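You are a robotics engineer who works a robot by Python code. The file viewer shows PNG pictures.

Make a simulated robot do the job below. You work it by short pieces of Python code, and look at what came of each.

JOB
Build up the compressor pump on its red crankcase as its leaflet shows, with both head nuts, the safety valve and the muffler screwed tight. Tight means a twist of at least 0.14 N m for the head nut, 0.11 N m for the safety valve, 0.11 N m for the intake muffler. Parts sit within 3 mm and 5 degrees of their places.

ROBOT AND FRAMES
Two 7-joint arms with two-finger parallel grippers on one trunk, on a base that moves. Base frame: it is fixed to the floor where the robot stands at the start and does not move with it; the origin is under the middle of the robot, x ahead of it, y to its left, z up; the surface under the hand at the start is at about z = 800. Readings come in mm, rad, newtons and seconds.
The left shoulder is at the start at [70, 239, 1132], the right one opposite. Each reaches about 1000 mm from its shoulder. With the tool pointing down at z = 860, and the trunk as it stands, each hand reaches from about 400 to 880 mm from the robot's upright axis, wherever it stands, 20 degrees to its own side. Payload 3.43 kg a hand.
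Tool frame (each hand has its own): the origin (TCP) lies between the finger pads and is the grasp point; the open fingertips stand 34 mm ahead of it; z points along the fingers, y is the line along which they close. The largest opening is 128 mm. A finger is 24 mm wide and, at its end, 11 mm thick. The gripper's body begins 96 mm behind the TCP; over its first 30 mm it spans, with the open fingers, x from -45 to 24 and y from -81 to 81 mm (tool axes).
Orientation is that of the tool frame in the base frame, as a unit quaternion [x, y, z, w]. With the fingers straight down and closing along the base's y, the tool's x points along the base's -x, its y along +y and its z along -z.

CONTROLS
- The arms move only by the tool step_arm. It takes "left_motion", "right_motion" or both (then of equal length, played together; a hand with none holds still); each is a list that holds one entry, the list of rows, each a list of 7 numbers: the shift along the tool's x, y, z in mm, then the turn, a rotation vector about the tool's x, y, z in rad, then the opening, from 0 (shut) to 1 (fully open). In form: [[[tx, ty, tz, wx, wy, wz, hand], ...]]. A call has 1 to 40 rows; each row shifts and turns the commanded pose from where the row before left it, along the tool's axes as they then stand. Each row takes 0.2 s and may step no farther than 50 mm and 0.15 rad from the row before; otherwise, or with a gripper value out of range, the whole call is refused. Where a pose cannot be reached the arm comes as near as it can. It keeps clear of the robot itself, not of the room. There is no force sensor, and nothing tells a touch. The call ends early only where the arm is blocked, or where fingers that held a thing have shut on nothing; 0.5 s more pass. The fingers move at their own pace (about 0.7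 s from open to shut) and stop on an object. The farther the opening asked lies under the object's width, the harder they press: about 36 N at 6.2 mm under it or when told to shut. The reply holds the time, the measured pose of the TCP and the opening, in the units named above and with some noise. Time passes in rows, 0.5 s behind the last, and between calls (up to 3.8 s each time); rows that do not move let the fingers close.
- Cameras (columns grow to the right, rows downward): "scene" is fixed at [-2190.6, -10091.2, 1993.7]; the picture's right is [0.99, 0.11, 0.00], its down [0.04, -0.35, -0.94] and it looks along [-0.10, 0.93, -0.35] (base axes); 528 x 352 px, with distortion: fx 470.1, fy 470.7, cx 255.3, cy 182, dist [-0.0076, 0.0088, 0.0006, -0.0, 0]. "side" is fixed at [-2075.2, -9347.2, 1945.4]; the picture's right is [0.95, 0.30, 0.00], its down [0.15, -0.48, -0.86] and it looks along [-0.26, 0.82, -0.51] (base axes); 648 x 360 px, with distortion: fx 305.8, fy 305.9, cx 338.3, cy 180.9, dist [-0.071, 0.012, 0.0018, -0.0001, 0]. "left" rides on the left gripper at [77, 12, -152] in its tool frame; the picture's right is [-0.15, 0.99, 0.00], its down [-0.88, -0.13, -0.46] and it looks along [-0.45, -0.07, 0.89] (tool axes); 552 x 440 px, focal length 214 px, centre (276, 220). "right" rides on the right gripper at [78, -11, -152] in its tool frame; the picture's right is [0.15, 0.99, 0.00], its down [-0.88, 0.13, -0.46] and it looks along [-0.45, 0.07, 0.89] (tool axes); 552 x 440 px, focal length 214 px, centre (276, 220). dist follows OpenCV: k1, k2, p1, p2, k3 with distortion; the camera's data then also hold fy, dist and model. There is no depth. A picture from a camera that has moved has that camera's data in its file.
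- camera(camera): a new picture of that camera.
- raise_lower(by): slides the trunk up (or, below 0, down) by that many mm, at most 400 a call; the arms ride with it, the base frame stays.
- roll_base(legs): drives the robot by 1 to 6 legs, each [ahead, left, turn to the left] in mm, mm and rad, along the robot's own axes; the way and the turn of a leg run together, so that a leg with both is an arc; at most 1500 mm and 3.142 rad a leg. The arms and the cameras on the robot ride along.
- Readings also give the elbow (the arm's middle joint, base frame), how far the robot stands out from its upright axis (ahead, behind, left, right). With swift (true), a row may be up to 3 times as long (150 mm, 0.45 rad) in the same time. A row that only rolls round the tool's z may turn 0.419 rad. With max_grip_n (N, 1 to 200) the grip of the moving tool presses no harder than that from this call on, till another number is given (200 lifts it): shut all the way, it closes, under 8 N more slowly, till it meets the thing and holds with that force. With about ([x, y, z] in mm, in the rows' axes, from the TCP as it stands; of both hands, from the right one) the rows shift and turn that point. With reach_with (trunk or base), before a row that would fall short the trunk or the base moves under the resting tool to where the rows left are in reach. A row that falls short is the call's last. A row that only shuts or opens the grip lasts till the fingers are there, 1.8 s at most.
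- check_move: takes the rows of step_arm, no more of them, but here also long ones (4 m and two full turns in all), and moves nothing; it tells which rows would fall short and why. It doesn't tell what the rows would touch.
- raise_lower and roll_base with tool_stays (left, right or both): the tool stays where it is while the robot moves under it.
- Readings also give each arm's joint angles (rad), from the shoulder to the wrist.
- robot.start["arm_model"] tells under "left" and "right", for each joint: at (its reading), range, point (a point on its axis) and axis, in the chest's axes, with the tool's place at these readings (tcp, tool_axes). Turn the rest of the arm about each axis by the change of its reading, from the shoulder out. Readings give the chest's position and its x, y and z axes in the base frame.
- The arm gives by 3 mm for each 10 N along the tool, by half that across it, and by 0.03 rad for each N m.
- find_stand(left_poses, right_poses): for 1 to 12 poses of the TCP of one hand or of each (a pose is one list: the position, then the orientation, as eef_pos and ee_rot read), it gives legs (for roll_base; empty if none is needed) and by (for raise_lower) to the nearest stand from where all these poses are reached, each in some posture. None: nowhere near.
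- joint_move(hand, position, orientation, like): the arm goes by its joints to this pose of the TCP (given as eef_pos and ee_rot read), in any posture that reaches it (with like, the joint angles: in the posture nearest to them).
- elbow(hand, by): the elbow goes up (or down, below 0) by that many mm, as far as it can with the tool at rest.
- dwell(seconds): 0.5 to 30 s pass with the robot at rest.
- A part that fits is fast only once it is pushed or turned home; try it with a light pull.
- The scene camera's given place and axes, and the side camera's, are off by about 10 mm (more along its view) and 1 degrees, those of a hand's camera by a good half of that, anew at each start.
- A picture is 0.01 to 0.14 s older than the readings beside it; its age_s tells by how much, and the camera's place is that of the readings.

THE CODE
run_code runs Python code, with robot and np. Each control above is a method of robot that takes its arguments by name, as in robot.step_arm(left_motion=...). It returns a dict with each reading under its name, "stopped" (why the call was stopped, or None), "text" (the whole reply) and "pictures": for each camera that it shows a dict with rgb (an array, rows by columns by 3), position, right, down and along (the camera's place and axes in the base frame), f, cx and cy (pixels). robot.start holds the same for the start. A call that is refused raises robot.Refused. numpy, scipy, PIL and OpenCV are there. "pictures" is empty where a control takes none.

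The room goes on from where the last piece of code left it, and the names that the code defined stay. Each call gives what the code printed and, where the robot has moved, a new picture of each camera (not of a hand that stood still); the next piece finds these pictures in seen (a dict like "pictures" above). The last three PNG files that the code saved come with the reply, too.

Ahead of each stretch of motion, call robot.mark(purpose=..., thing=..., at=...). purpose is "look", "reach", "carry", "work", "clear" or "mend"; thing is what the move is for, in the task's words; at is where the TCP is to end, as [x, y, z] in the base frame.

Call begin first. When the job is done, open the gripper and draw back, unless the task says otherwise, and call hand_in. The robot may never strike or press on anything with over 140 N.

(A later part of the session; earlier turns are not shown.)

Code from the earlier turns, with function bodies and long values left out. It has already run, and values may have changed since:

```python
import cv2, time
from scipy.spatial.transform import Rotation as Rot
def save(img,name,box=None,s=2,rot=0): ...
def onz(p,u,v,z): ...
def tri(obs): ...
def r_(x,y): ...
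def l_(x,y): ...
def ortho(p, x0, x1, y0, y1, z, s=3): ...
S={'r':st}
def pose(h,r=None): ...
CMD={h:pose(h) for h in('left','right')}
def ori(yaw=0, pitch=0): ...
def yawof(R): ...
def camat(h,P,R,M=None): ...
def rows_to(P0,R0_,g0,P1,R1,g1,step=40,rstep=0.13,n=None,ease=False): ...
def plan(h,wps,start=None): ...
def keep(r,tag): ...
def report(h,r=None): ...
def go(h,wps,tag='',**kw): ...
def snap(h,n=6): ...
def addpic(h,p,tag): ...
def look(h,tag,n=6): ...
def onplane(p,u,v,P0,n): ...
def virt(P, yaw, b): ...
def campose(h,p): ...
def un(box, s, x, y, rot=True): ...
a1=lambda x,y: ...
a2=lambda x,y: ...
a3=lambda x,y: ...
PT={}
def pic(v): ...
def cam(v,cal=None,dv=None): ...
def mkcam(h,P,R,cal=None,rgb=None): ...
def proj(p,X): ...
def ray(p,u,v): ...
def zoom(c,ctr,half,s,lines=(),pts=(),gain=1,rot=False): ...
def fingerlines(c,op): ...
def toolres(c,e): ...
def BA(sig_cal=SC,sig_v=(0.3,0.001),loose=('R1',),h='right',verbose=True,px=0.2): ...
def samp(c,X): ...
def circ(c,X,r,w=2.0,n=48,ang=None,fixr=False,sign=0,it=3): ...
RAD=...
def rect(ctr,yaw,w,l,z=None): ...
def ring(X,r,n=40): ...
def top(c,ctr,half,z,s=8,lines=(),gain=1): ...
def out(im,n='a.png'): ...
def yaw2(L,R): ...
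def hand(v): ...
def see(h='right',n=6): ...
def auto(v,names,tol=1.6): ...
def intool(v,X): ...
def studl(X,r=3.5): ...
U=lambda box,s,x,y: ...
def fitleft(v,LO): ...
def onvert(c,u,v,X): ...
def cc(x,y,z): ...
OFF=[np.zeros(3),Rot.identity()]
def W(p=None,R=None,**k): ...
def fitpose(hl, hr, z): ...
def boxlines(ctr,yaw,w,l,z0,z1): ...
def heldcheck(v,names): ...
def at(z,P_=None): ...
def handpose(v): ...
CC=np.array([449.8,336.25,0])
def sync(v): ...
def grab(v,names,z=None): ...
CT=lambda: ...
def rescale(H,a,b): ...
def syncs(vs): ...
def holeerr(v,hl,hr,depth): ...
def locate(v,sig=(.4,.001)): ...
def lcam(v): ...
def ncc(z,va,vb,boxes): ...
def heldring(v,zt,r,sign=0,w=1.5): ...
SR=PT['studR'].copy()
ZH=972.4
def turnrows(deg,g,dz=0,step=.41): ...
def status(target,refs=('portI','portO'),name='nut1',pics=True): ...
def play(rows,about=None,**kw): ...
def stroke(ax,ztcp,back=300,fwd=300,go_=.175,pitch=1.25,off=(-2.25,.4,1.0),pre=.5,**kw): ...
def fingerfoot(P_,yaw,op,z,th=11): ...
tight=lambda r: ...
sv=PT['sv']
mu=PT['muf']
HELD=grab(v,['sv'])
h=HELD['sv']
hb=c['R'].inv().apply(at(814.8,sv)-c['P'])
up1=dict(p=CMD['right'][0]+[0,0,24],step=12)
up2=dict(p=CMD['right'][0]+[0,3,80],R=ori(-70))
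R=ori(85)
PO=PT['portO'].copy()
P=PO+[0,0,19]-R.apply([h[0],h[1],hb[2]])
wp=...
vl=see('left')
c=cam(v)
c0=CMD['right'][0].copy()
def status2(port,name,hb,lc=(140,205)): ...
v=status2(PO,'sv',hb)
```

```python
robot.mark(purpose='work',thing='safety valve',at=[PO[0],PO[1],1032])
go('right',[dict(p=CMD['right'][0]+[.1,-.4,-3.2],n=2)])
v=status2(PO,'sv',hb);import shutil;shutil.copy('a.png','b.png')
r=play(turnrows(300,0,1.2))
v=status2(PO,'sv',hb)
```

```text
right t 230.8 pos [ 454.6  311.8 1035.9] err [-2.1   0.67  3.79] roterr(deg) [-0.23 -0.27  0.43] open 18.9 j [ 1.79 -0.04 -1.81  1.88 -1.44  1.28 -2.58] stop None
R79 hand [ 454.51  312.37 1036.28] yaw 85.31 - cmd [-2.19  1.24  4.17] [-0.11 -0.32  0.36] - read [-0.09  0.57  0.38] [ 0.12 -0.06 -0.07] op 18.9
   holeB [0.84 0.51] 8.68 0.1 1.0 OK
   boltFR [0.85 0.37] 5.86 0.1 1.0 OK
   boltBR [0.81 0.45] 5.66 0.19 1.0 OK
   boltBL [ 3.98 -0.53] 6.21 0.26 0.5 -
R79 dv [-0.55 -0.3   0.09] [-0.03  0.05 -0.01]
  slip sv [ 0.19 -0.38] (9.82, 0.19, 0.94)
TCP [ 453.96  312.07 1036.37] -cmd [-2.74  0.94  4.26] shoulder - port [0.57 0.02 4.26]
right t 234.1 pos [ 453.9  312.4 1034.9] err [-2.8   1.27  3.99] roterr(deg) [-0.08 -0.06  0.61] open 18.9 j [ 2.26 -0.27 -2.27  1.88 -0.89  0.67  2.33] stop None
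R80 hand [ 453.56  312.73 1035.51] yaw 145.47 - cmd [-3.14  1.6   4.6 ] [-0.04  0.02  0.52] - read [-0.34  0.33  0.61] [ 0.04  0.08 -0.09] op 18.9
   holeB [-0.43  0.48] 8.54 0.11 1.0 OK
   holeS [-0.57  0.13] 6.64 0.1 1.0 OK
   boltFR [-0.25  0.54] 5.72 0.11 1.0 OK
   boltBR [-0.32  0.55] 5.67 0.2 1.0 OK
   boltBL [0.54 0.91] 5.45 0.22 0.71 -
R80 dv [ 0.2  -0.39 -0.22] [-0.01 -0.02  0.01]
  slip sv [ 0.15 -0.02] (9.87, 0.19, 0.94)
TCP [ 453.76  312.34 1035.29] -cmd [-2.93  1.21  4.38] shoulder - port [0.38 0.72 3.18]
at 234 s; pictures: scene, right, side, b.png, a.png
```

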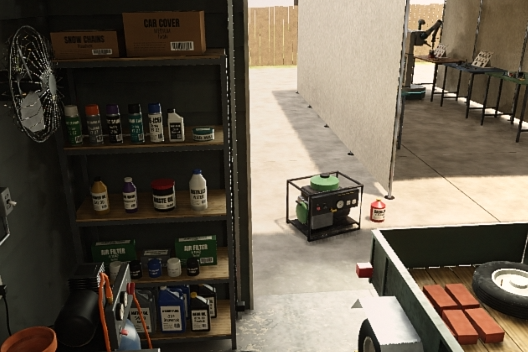

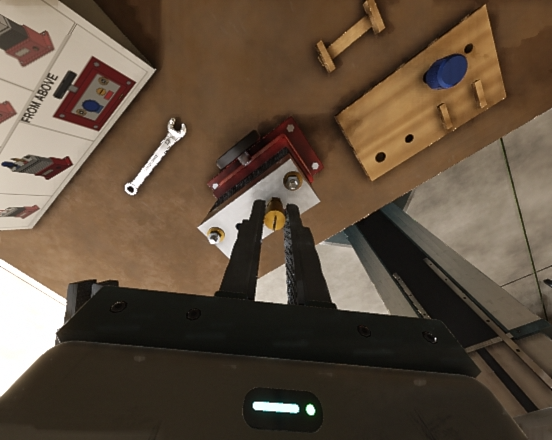

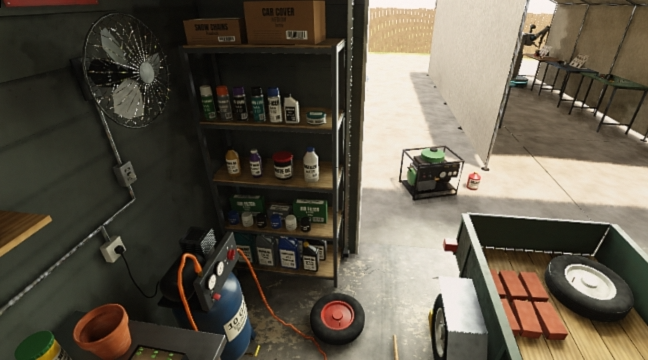

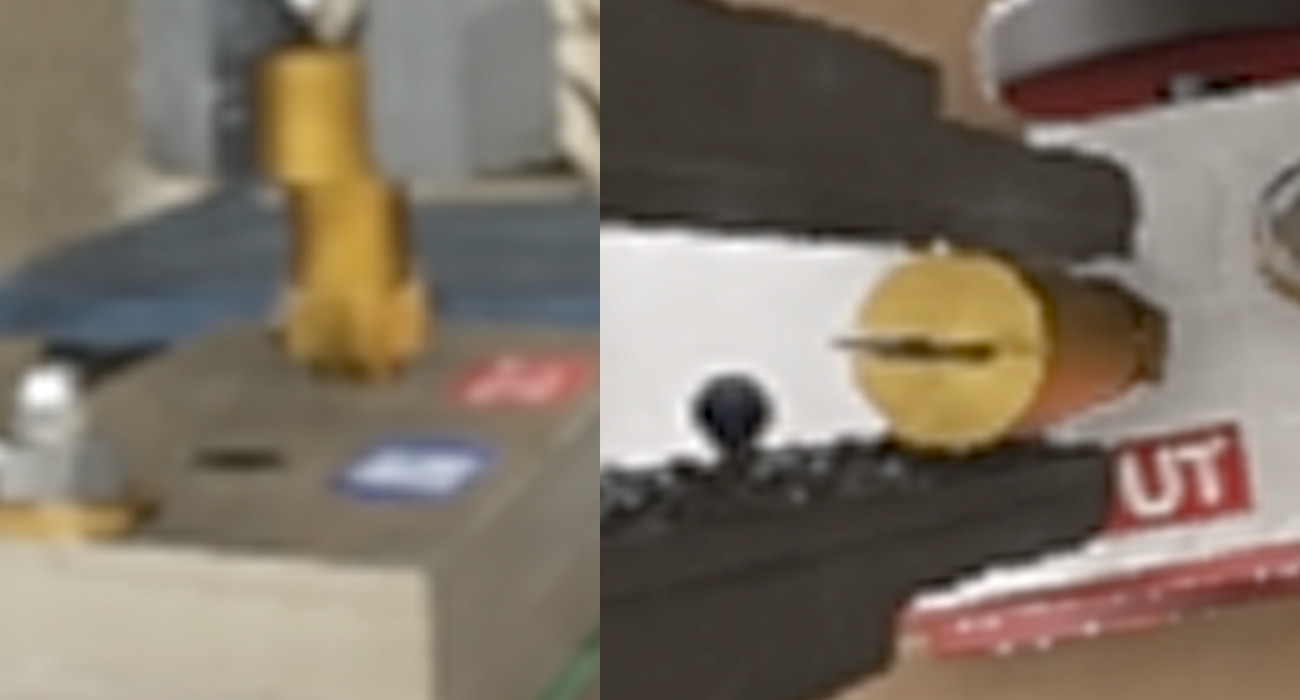

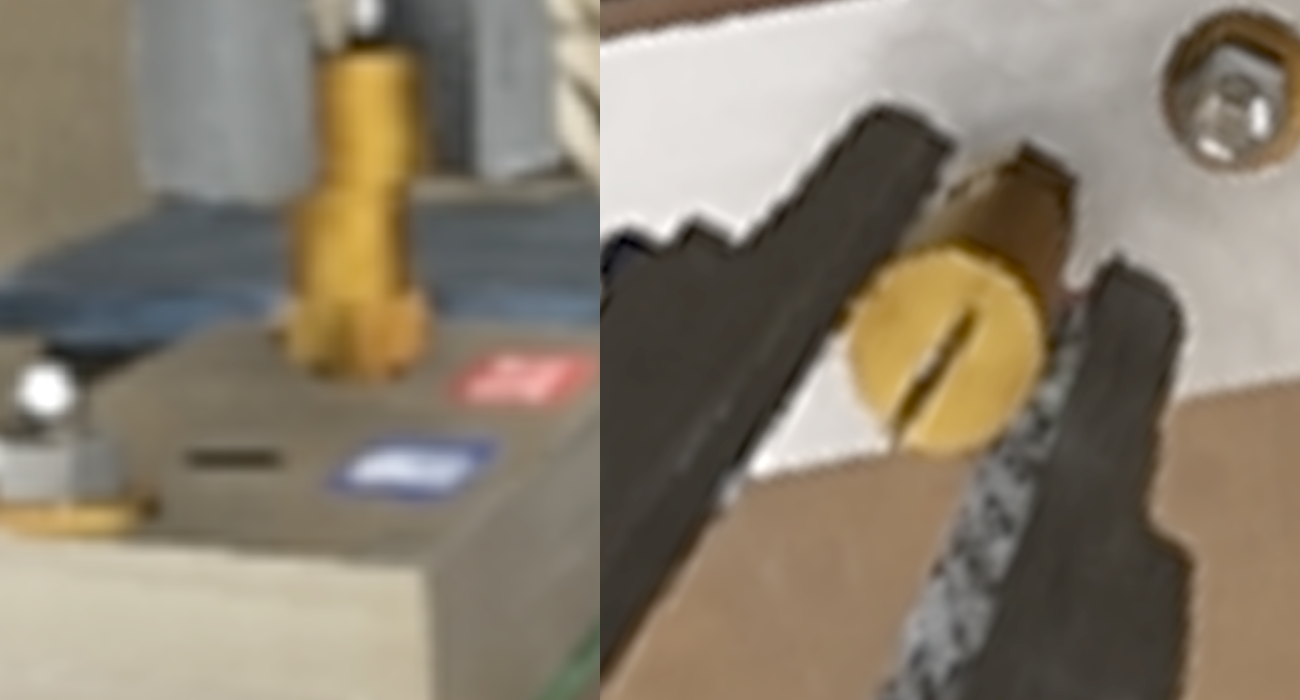

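```python
AO=np.array([453.95,312.0]);OFO=(-2.8,1.0,2.0)
r=stroke(AO,1035.2,go_=.215,off=OFO,pre=.2)
v=status2(PO,'sv',hb);shutil.copy('a.png','b.png')
r=stroke(AO,1034.1,go_=.215,off=OFO,pre=.2)
v=status2(PO,'sv',hb)
```

```text
right t 241.4 pos [ 454.2  310.9 1032.7] err [-2.55 -0.1   0.74] roterr(deg) [0.27 0.31 0.03] open 18.8 j [ 2.14 -0.19 -2.16  1.88 -1.09  0.81  2.48] stop None
R81 hand [ 454.27  311.87 1033.89] yaw 144.9 - cmd [-2.48  0.87  1.93] [ 0.19  0.32 -0.05] - read [0.07 0.97 1.19] [-0.08  0.01 -0.08] op 18.8
   holeB [-0.64  0.07] 8.53 0.13 1.0 OK
   holeS [-0.71  0.01] 6.55 0.1 1.0 OK
   boltFR [-0.34  0.22] 5.88 0.19 1.0 OK
   boltBR [-0.3  -0.06] 5.58 0.15 1.0 OK
   boltBL [0.6  0.15] 5.79 0.14 0.67 -
R81 dv [ 0.24 -0.1  -0.13] [ 0.01 -0.02  0.05]
  slip sv [-0.03  0.1 ] (9.83, 0.15, 0.92)
TCP [ 454.51  311.78 1033.75] -cmd [-2.24  0.77  1.8 ] shoulder - port [0.82 0.41 1.64]
right t 248.9 pos [ 454.6  310.9 1031.4] err [-2.15 -0.1   0.54] roterr(deg) [ 0.13 -0.13 -0.01] open 18.8 j [ 2.13 -0.18 -2.14  1.89 -1.12  0.83  2.51] stop None
R82 hand [ 454.59  312.41 1031.49] yaw 144.91 - cmd [-2.16  1.41  0.63] [ 0.13 -0.14 -0.04] - read [-0.01  1.51  0.09] [-0.   -0.01 -0.03] op 18.8
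   holeB [0.81 0.86] 8.44 0.1 1.0 OK
   holeS [0.81 0.9 ] 6.59 0.15 1.0 OK
   boltFR [1.09 0.44] 5.75 0.11 1.0 OK
   boltBR [0.77 0.48] 5.65 0.11 1.0 OK
   boltBL [1.65 0.35] 5.45 0.17 0.69 -
R82 dv [-0.52 -0.35  0.37] [-0.04  0.05  0.02]
  slip sv [-0.12  0.12] (9.87, 0.2, 0.88)
TCP [ 454.07  312.07 1031.86] -cmd [-2.68  1.06  1.  ] shoulder - port [ 0.79  0.59 -0.25]
at 249 s; pictures: scene, side, b.png, a.png
```

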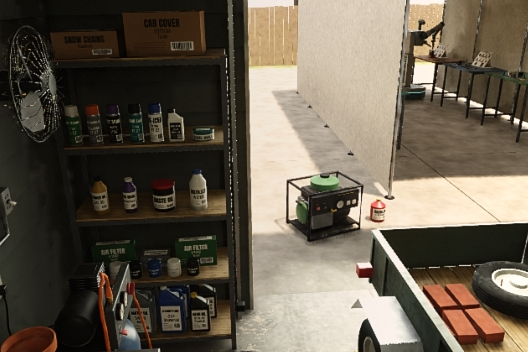

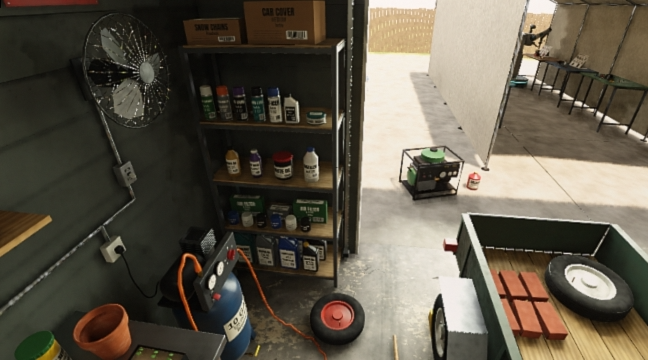

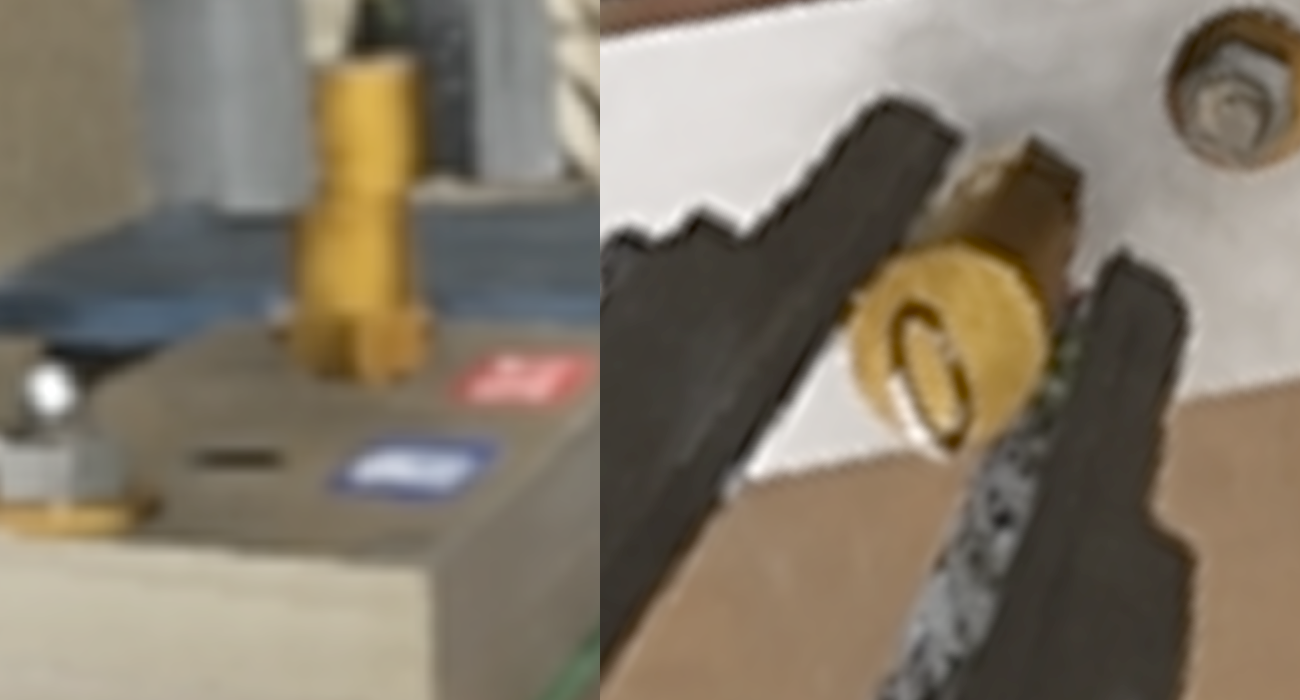

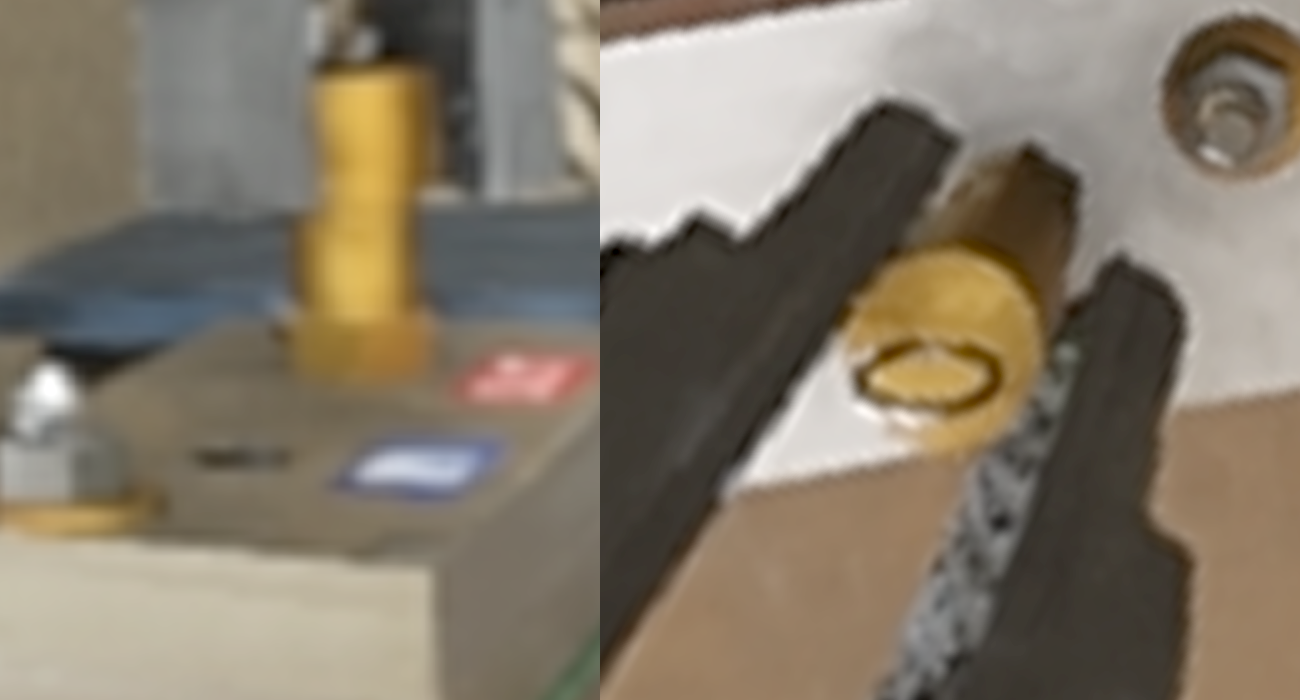

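```python
def ringaz(v,ztop):
    c=cam(v);C=circ(c,np.array([AO[0],AO[1],ztop]),9.85)[0];t=np.linspace(0,2*np.pi,48,endpoint=False);best=[]
    for az in range(0,180,2):
        d=np.array([np.cos(np.radians(az)),np.sin(np.radians(az)),0])
        X=C+[0,0,6.6]+6.4*(np.cos(t)[:,None]*d+np.sin(t)[:,None]*np.array([0,0,1]))
        uv=proj(c,X).astype(np.float32)[None];I=cv2.remap(c['rgb'],uv[...,0],uv[...,1],cv2.INTER_LINEAR)[0].astype(float)
        best.append((I[:,0]-I[:,2]).mean())
    return 2*int(np.argmin(best)),round(min(best)),round(np.median(best))
print([ringaz(v,z) for v,z in(('R79',1017.4),('R80',1016.3),('R81',1015.3),('R82',1014.2))])
az=ringaz('R82',1014.2)[0]
assert abs(az-88)<9
r=stroke(AO,1033.3,fwd=160,go_=.215,off=(-2.7,1,1.5),pre=.1);tot=160;d=160
while True:
    v=see();auto(v,['holeB','holeS','boltFR','boltBR','portI'],3);locate(v);a2=ringaz(v,1013.5);lag=(a2[0]-(az-d)+45)%180-45;print('turned',tot,'ring',a2,'lag',lag);az=a2[0]
    if abs(lag)>12 or tot>=300 or r['stopped']: break
    d=70;r=play(turnrows(d,0,.2));tot+=d
v=status2(PO,'sv',hb)
```

```text
[(86, 46, 85), (146, 61, 104), (26, 58, 77), (86, 57, 78)]
right t 255.0 pos [ 453.6  311.2 1032.4] err [-3.05  0.2   1.26] roterr(deg) [-0.07  0.21  0.07] open 18.8 j [ 1.88 -0.06 -1.9   1.88 -1.37  1.15  0.19] stop None
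R83 hand [ 453.3   311.76 1033.02] yaw -74.96 - cmd [-3.36  0.76  1.87] [0.05 0.2  0.09] - read [-0.3   0.56  0.62] [ 0.12 -0.01  0.02] op 18.8
   holeB [-1.13 -0.59] 8.39 0.1 1.0 OK
   holeS [-1.05 -0.47] 6.24 0.1 1.0 OK
   boltFR [-0.65  0.07] 4.99 0.25 0.6 -
   boltBR [ 1.42 -0.54] 5.15 0.38 0.77 -
   portI [-0.18 -0.24] 5.23 0.07 1.0 OK
R83 dv [ 0.29  0.19 -0.25] [ 0.02 -0.07  0.07]
turned 160 ring (110, 22, 41) lag 4
right t 256.2 pos [ 452.9  310.3 1030.9] err [-3.75 -0.7  -0.04] roterr(deg) [0.06 0.08 1.05] open 18.5 j [ 1.97 -0.1  -1.99  1.88 -1.29  1.03  1.37] stop None
R84 hand [ 452.17  311.48 1031.36] yaw -144.05 - cmd [-4.48  0.48  0.42] [0.1  0.05 1.  ] - read [-0.73  1.18  0.46] [ 0.04 -0.04 -0.05] op 18.5
   holeB [-0.71 -0.14] 8.33 0.11 0.75 -
   holeS [-1.21  0.43] 6.27 0.1 1.0 OK
   boltFR [ 2.17 -0.24] 4.66 0.21 0.85 -
   boltBR [-0.89  0.09] 5.5 0.25 1.0 OK
   portI [-1.12  0.22] 5.11 0.09 1.0 OK
R84 dv [ 0.9  -0.19 -0.2 ] [-0.02 -0.02  0.01]
turned 230 ring (82, 47, 75) lag 42
R85 hand [ 452.17  311.48 1031.36] yaw -144.05 - cmd [-4.48  0.48  0.42] [0.1  0.05 1.  ] - read [-0.73  1.18  0.46] [ 0.04 -0.04 -0.05] op 18.5
   holeB [-0.79 -0.09] 8.41 0.16 0.77 -
   holeS [-1.22  0.44] 6.27 0.1 1.0 OK
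   boltFR [ 1.94 -0.24] 4.65 0.27 0.9 -
   boltBR [-0.89  0.11] 5.5 0.2 1.0 OK
   boltBL [-0.98 -0.09] 5.72 0.18 1.0 OK
R85 dv [ 0.72 -0.01  0.16] [-0.01 -0.05  0.02]
  slip sv [0.5  0.49] (9.86, 0.31, 0.96)
TCP [ 452.89  311.47 1031.53] -cmd [-3.76  0.47  0.58] shoulder - port [-0.7   0.47 -0.58]
at 256 s; pictures: scene, right, side, a.png
```

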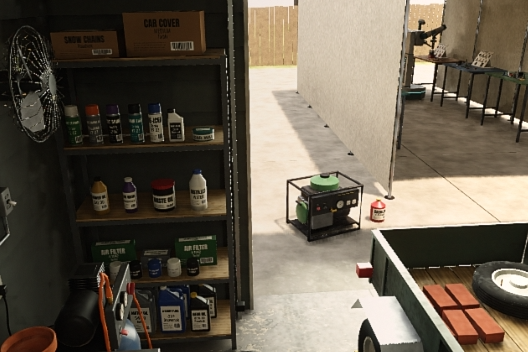

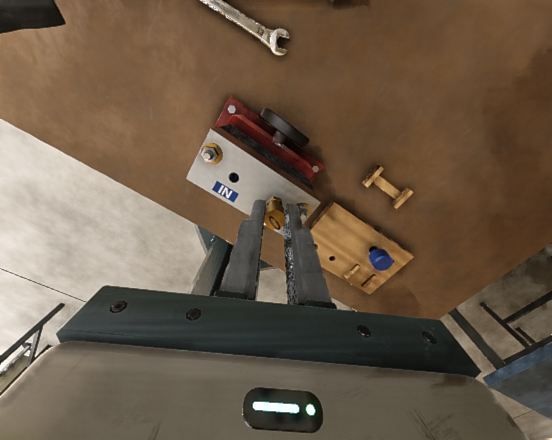

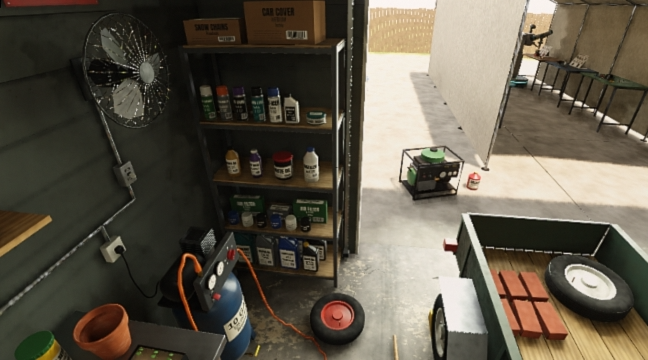

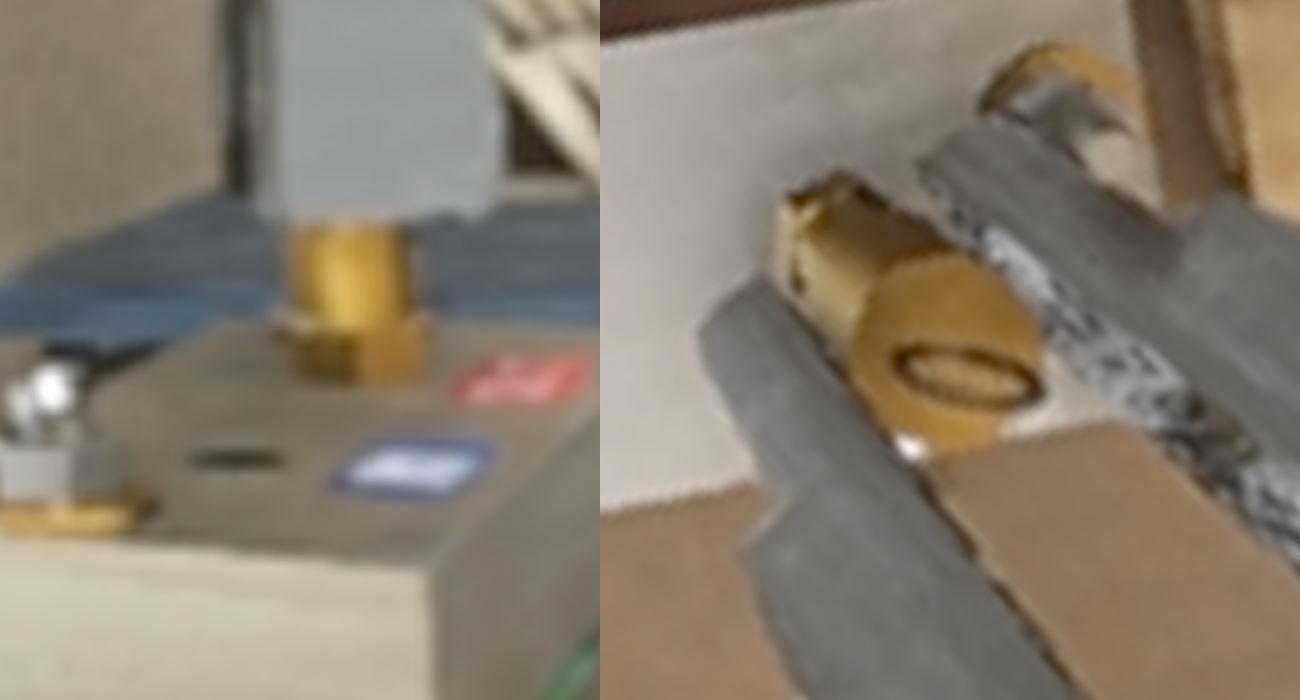

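```python
robot.mark(purpose='clear',thing='safety valve',at=[455,300,1078])
play([[0,0,0,0,0,0,.23]]);OFF[0]=np.array([-2.7,1,1.5]);OFF[1]=Rot.from_rotvec(np.radians([-.05,.1,.15]))
go('right',[W([AO[0],AO[1],1070],step=25),W([456,296,1078],ori(-137),g=.27,rstep=.145)])
v=see();vl=see('left');auto(v,['holeB','holeS','boltBL','boltBR']);locate(v);print(circ(cam(v),PT['portI'],5.2),PT['portI'])
out(np.hstack([zoom(lcam(vl),(145,215),(35,35),10,rot=True,gain=1.3),top(cam(v),CC,(70,70),ZH,5,gain=1.3)]))
robot.mark(purpose='reach',thing='intake muffler',at=list(at(877,mu)))
syncs(['R75','R76','R42'])
go('right',[W([466,170,1040],ori(-108),g=.34,rstep=.145),W([474,58,945],ori(-85),g=.38),W(at(912,mu),ori(-80),step=20)])
RAD['muf']=15.3
v=see();auto(v,['holeB','holeS'],3);locate(v);c=cam(v);print(c['P']-mu,yawof(c['R']));print(circ(c,mu,15.3),circ(c,mu-[0,0,3],17.8))
out(top(c,mu,(40,70),863.8,7,[ring(mu,15.3)]+fingerfoot(c['P'],yawof(c['R']),48,863.8),gain=1.3),'b.png')
```

```text
right t 256.7 pos [ 453.2  310.4 1031. ] err [-3.45 -0.6   0.06] roterr(deg) [0.06 0.08 0.43] open 29.8 j [ 1.97 -0.1  -1.99  1.88 -1.29  1.03  1.38] stop None
right t 258.1 pos [ 457.2  296.8 1077.6] err [-1.5  1.8  1.1] roterr(deg) [-0.16  0.06  0.43] open 34.5 j [ 2.03 -0.04 -1.93  1.92 -1.23  1.09  1.21] stop None
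R86 hand [ 456.25  297.22 1077.42] yaw -136.79 - cmd [-2.45  2.22  0.92] [-0.1   0.02  0.36] - read [-0.95  0.42 -0.18] [ 0.06 -0.04 -0.08] op 34.5
   holeB [-0.62 -1.24] 8.8 0.27 0.62 -
   holeS [0.33 0.6 ] 6.3 0.2 0.65 -
   boltBL [1.06 0.58] 5.7 0.21 1.0 OK
   boltBR [1.13 0.57] 5.42 0.2 1.0 OK
R86 dv [-0.66 -0.35  0.03] [-0.03  0.06  0.01]
(array([444.91, 361.34, 972.39]), 5.04, 0.09, 1.0) [444.94 360.84 972.39]
off [-1.65  0.27  2.09] [-0.15  0.06  0.23]
right t 260.9 pos [474.7  52.5 911.8] err [-1.86  1.31  1.89] roterr(deg) [0.01 0.08 0.2 ] open 47.5 j [ 1.7   0.5  -2.2   2.33 -1.9   1.08  0.3 ] stop None
R87 hand [474.84  52.02 911.77] yaw -80.08 - cmd [-1.72  0.83  1.86] [-0.02  0.09  0.15] - read [ 0.14 -0.48 -0.03] [-0.04  0.01 -0.05] op 47.5
   holeB [0.56 0.8 ] 8.76 0.1 1.0 OK
   holeS [0.6  0.66] 6.7 0.13 1.0 OK
R87 dv [-0.48 -0.62  0.01] [-0.02  0.02  0.03]
[-0.54 -0.06 47.97] -80.04996876296119
(array([474.91,  50.8 , 863.81]), 15.76, 0.19, 0.77) (array([474.46,  51.84, 860.81]), 17.97, 0.11, 0.96)
at 261 s; pictures: scene, right, side, a.png, b.png
```

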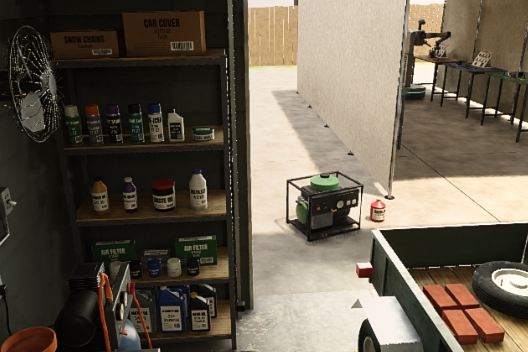

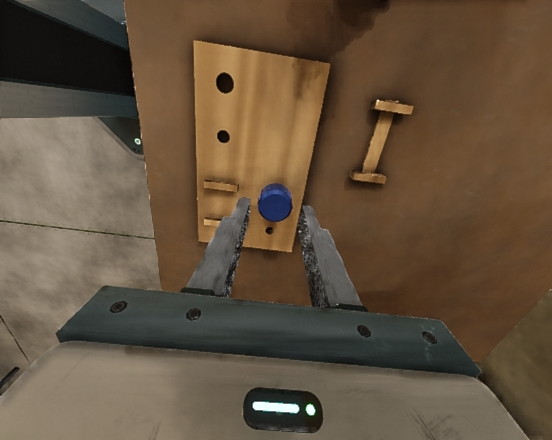

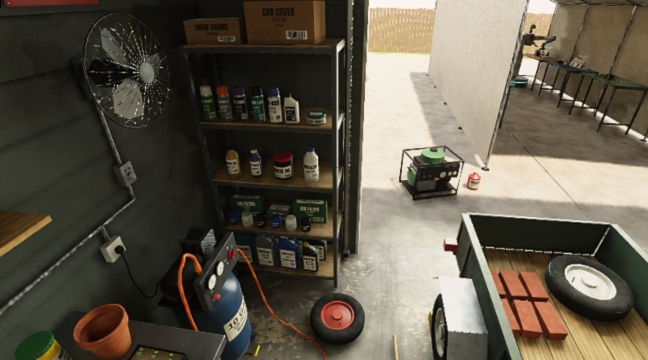

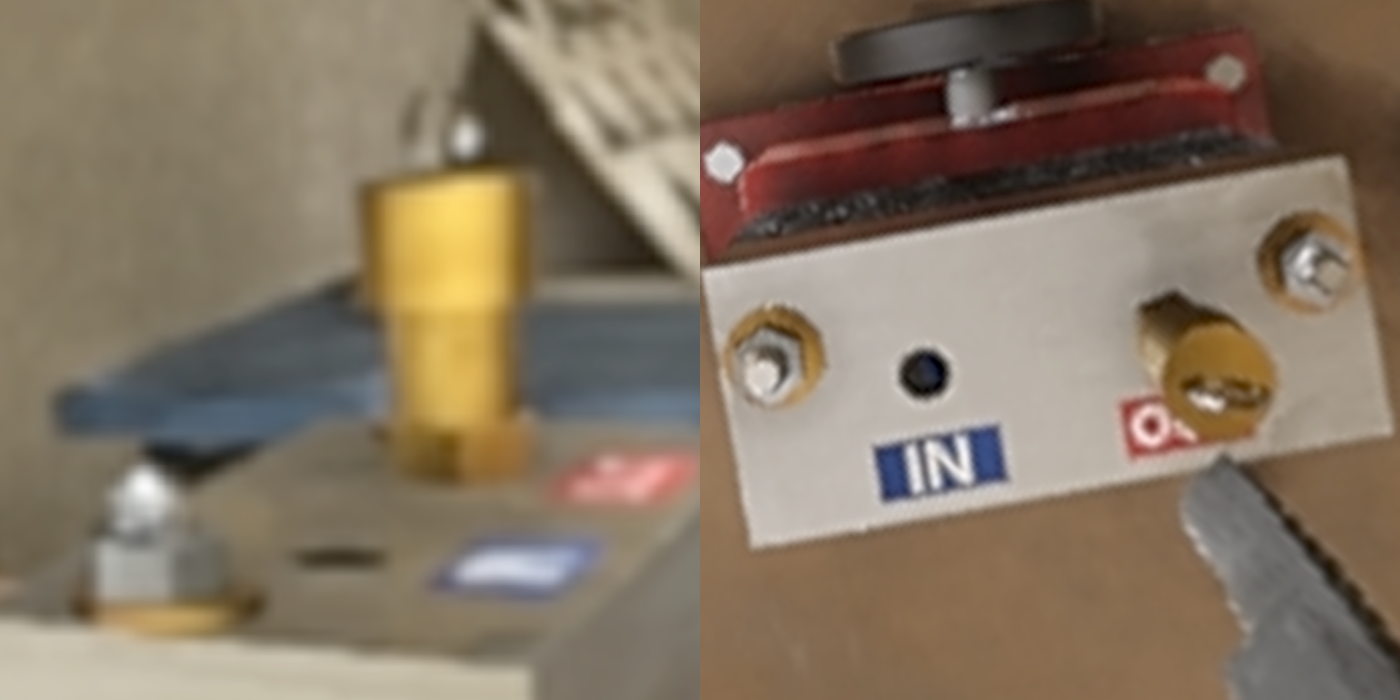

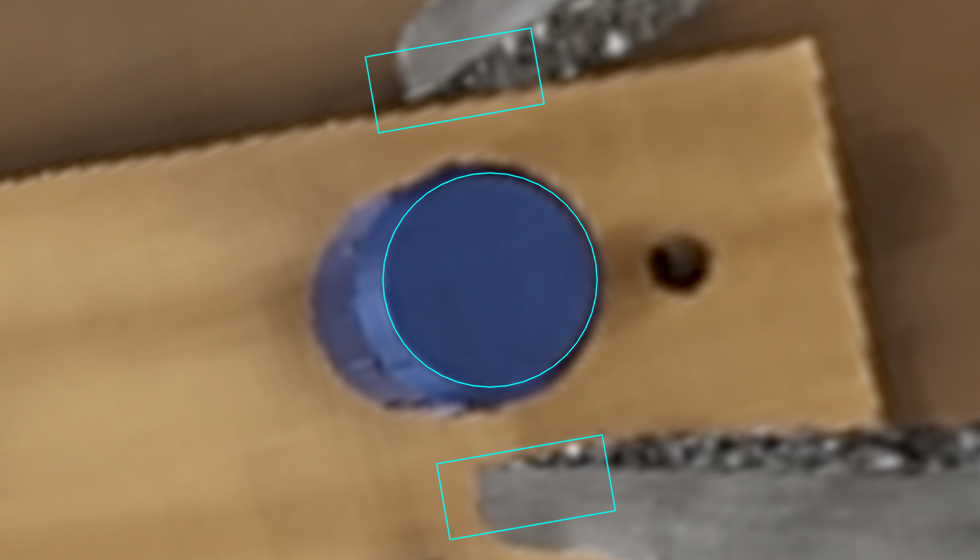

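```python
mu=np.array([474.7,51.6,863.8]);PT['muf']=mu
syncs(['R87','R87','R76'])
r=go('right',[W(at(877.5,mu),ori(-80),g=.35,step=13)])
go('right',[dict(g=0,n=1)],max_grip_n=20)
v=see();auto(v,['holeB','holeS'],2.5);locate(v);c=cam(v);print(c['P'])
RAD['muf']=15.5;HELD=grab(v,['muf']);h=HELD['muf'];hb=c['R'].inv().apply(at(814.8,mu)-c['P']);print('shoulder',hb,circ(c,mu-[0,0,3],17.8))
out(top(c,mu,(30,45),863.8,10,[ring(mu,15.3)],gain=1.3),'c.png')
assert 33<S['r']['right_opening']<37
up1=dict(p=CMD['right'][0]+[0,0,24],step=12);up2=dict(p=CMD['right'][0]+[-2,3,80],R=ori(-70))
syncs(['R77','R78','R56','R58']);hb[1]*=.3
R=ori(85);PI=np.array([445.0,361.25,ZH]);P=PI+[0,0,17]-R.apply(hb)
wp=[up1,up2,W([445,140,1045],ori(-12),rstep=.145),W([415,250,1085],ori(40),rstep=.145),W([424,348,1085],ori(76),rstep=.145),W(P+[-2,-1,16],R,rstep=.145),W(P,R,n=1)]
print(robot.check_move(right_motion=[plan('right',wp)[0]+[[0,0,17,0,0,0,0],[0,0,0,0,0,2.6,0],[0,0,0,0,0,2.64,0]]])['text'])
robot.mark(purpose='carry',thing='intake muffler',at=list(P-[0,0,13]))
go('right',wp)
v=see();vl=see('left');auto(v,['holeB','holeS','boltFR','boltBR'],3);locate(v);heldcheck(v,HELD)
c=cam(v);print('shoulder - port',c['P']+c['R'].apply(hb)-PI,circ(c,np.array([AO[0],AO[1],1013.2]),9.85))
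out(zoom(lcam(vl),(145,220),(40,40),12,rot=True,gain=1.3))
out(top(c,PI+[0,-20,0],(40,70),ZH,7,[ring(PI,5.2),ring(SR,3.3)],1.5),'b.png')
```

```text
off [-1.78  0.1   2.  ] [-0.09  0.16  0.24]
right t 262.1 pos [474.9  52.  876.1] err [-1.58  0.5   0.6 ] roterr(deg) [-0.15 -0.09  0.22] open 44.7 j [ 1.62  0.49 -2.22  2.29 -1.98  1.08  0.32] stop None
right t 263.0 pos [475.2  52.  876.2] err [-1.28  0.5   0.7 ] roterr(deg) [-0.32  0.06  0.22] open 34.9 j [ 1.62  0.49 -2.22  2.28 -1.98  1.08  0.32] stop None
R88 hand [474.62  52.44 876.38] yaw -80.06 - cmd [-1.86  0.94  0.88] [-0.32  0.01  0.19] - read [-0.58  0.44  0.18] [ 0.01 -0.05 -0.03] op 34.9
   holeB [-0.05  0.35] 8.78 0.1 1.0 OK
   holeS [-0.1   0.27] 6.73 0.1 1.0 OK
R88 dv [ 0.06 -0.29 -0.06] [-0.01 -0.    0.01]
[474.68  52.15 876.32]
   muf [ 0.58 -0.42] (15.51, 0.1, 0.9) [-1.    0.4  12.53]
shoulder [-0.27 -0.2  61.53] (array([474.92,  51.99, 860.8 ]), 17.95, 0.17, 0.85)
off [-2.56  0.67  1.58] [-0.05 -0.18  0.19]
every row is in reach
right t 268.8 pos [ 445.2  361.3 1049.4] err [-2.28  0.98  0.06] roterr(deg) [ 0.03 -0.26  0.08] open 34.9 j [ 1.79 -0.14 -1.77  1.75 -1.39  1.31 -2.6 ] stop None
R89 hand [ 444.99  362.15 1050.2 ] yaw 84.75 - cmd [-2.5   1.83  0.86] [-0.02 -0.21 -0.06] - read [-0.21  0.85  0.8 ] [-0.05  0.06 -0.14] op 34.9
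   boltFR [0.72 1.15] 5.81 0.1 1.0 OK
   boltBR [0.64 1.06] 5.63 0.19 1.0 OK
R89 dv [-0.42 -0.73  0.04] [-0.06  0.04 -0.02]
  slip muf [ 0.15 -0.75] (15.02, 0.09, 0.88)
shoulder - port [-0.36  0.4  16.32] (array([ 454.23,  311.92, 1013.2 ]), 9.78, 0.1, 0.9)
at 269 s; pictures: scene, right, side, c.png, a.png, b.png
```

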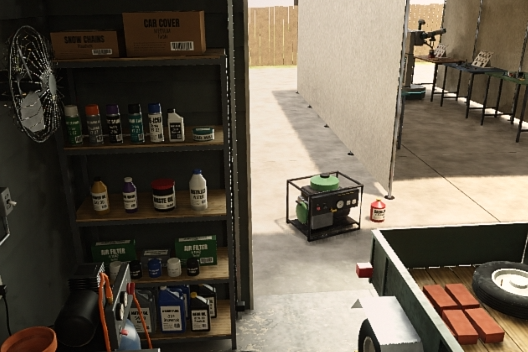

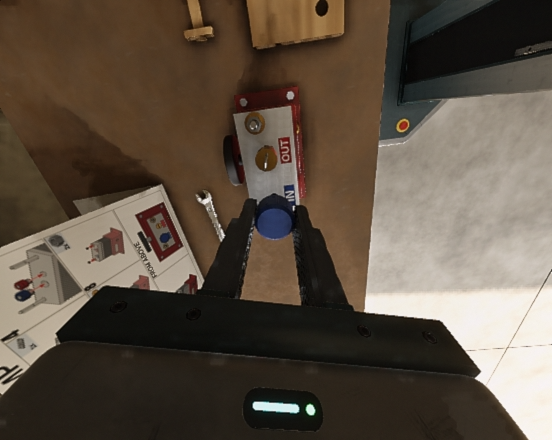

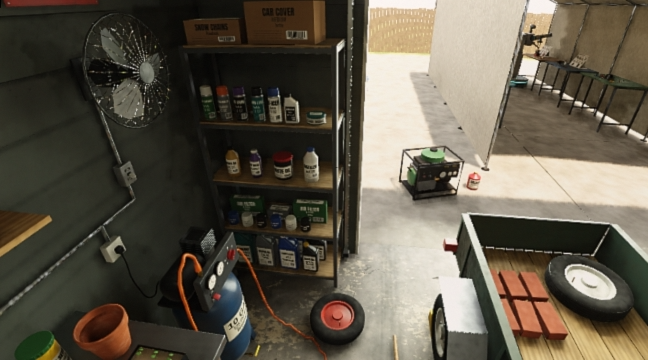

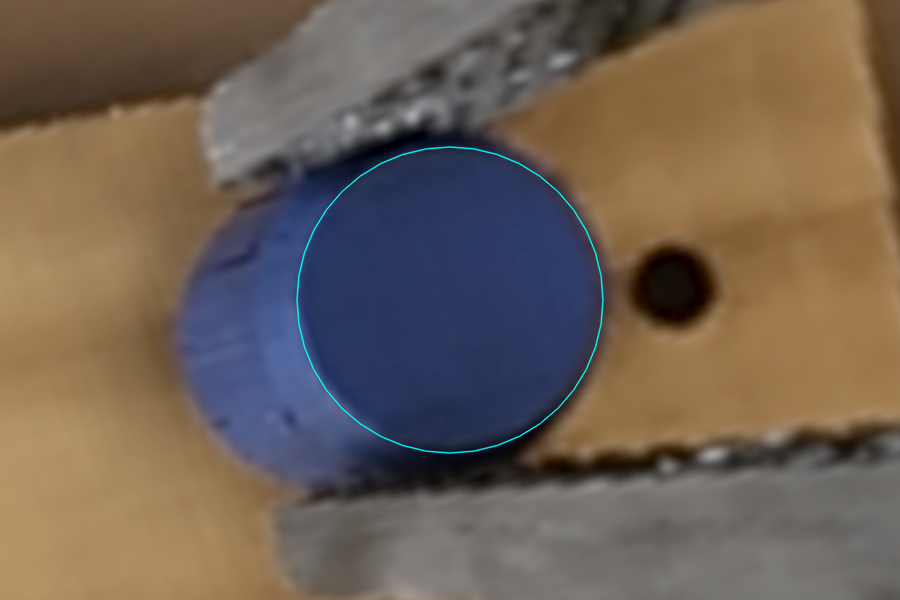

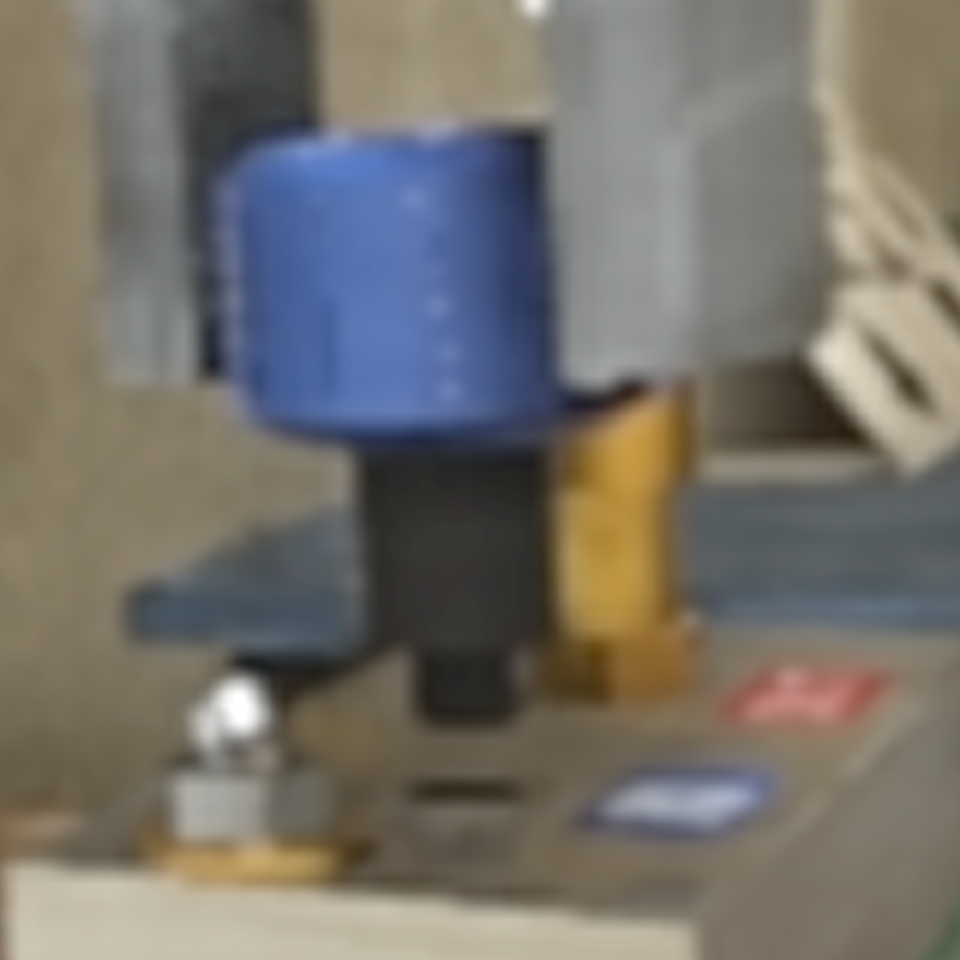

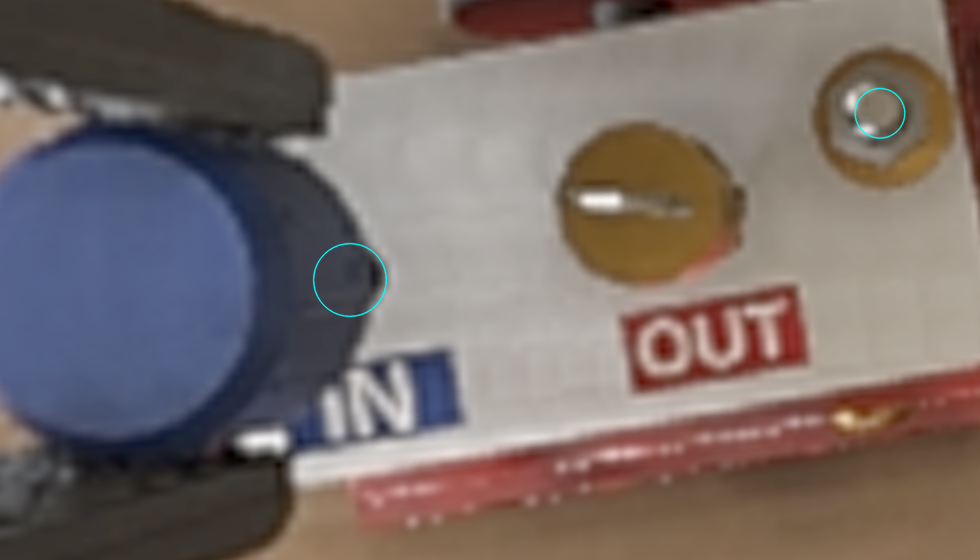

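```python
c0=CMD['right'][0].copy()
go('right',[dict(p=c0+[.35,-.35,-5.5],n=1),dict(p=c0+[.35,-.35,-11.3],n=3)])
HELD['muf']=np.array([-.3,.1,12.5]);RAD['muf']=15.1
v=status2(PI,'muf',hb,(147,210))
```

```text
right t 270.0 pos [ 444.8  360.5 1038.9] err [-3.03  0.53  0.86] roterr(deg) [-0.12 -0.09  0.08] open 34.9 j [ 1.78 -0.14 -1.78  1.75 -1.41  1.3  -2.6 ] stop None
R90 hand [ 445.58  361.45 1039.15] yaw 84.78 - cmd [-2.25  1.48  1.11] [-0.06 -0.22 -0.03] - read [0.78 0.95 0.25] [ 0.06 -0.13 -0.11] op 34.9
   boltFR [0.86 0.66] 5.83 0.1 1.0 OK
   boltBR [0.96 0.81] 5.66 0.15 1.0 OK
   boltBL [ 1.1  -1.12] 5.41 0.38 0.52 -
R90 dv [-0.56 -0.5  -0.04] [-0.04  0.05 -0.03]
  slip muf [-0.08 -0.15] (14.95, 0.1, 0.83)
TCP [ 445.02  360.95 1039.12] -cmd [-2.81  0.98  1.07] shoulder - port [ 0.1  -0.1   5.19]
at 270 s; pictures: scene, right, side, a.png
```

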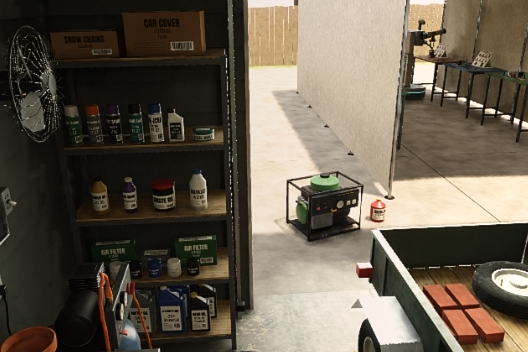

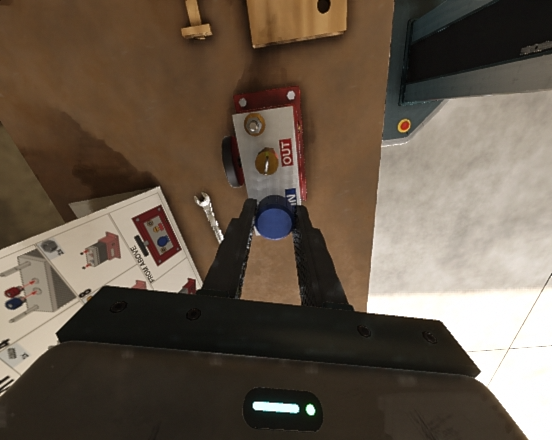

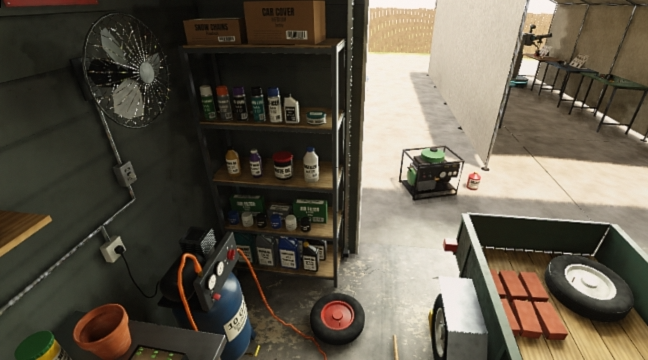

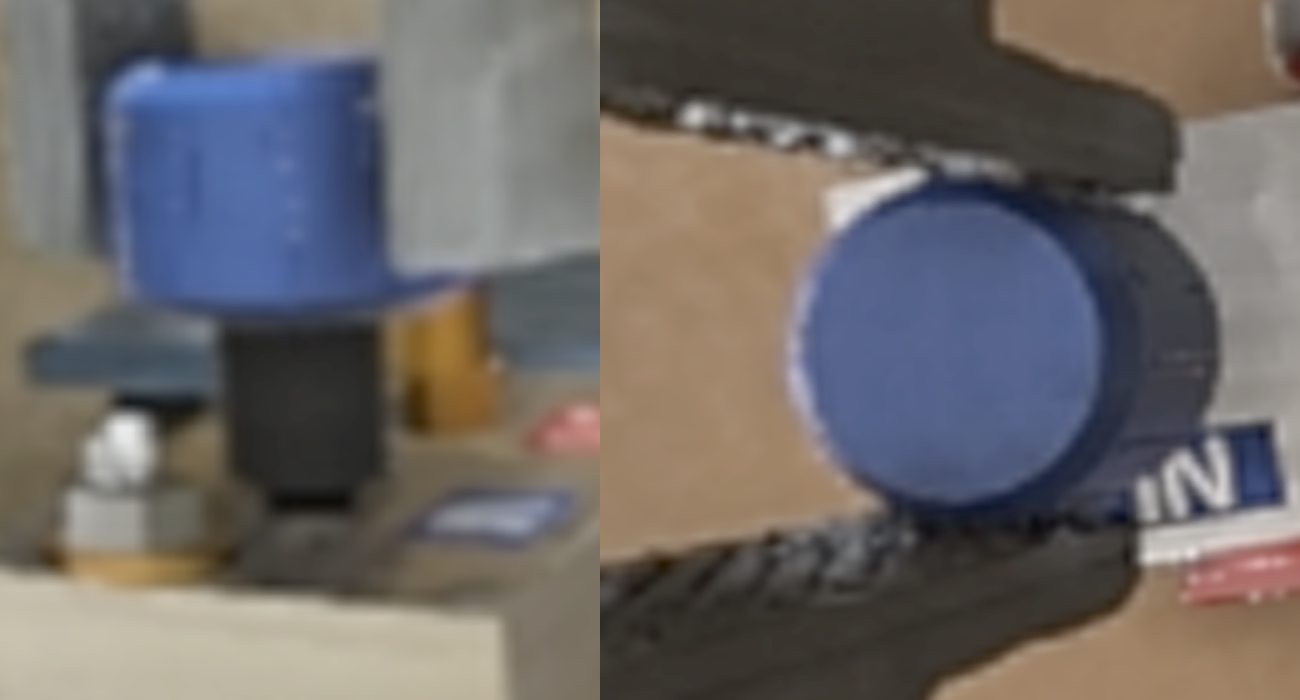

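```python
robot.mark(purpose='work',thing='intake muffler',at=[PI[0],PI[1],1034])
r=play([[0,0,1.6,0,0,0,0]]*2+turnrows(300,0,1.2))
v=status2(PI,'muf',hb,(147,210))
```

```text
right t 273.9 pos [ 445.1  360.8 1037.7] err [-2.72  0.82  4.06] roterr(deg) [ 0.17 -0.25  0.27] open 34.9 j [ 2.2  -0.33 -2.2   1.75 -0.89  0.77  2.36] stop None
R91 hand [ 445.44  361.77 1037.64] yaw 145.05 - cmd [-2.38  1.79  4.  ] [ 0.17 -0.23  0.24] - read [ 0.34  0.97 -0.06] [-0.01  0.02 -0.04] op 34.9
   holeB [0.13 0.98] 8.45 0.1 1.0 OK
   holeS [-0.12  1.03] 6.58 0.1 1.0 OK
   boltFR [ 0.97 -0.13] 5.61 0.24 0.6 -
   boltBR [0.1  0.85] 5.62 0.11 1.0 OK
   boltBL [0.33 1.12] 5.72 0.12 0.81 -
R91 dv [-0.01 -0.55  0.14] [-0.05  0.    0.02]
  slip muf [ 0.01 -0.06] (14.98, 0.09, 0.85)
TCP [ 445.43  361.22 1037.78] -cmd [-2.39  1.25  4.14] shoulder - port [0.3  0.35 3.86]
at 274 s; pictures: scene, right, side, a.png
```

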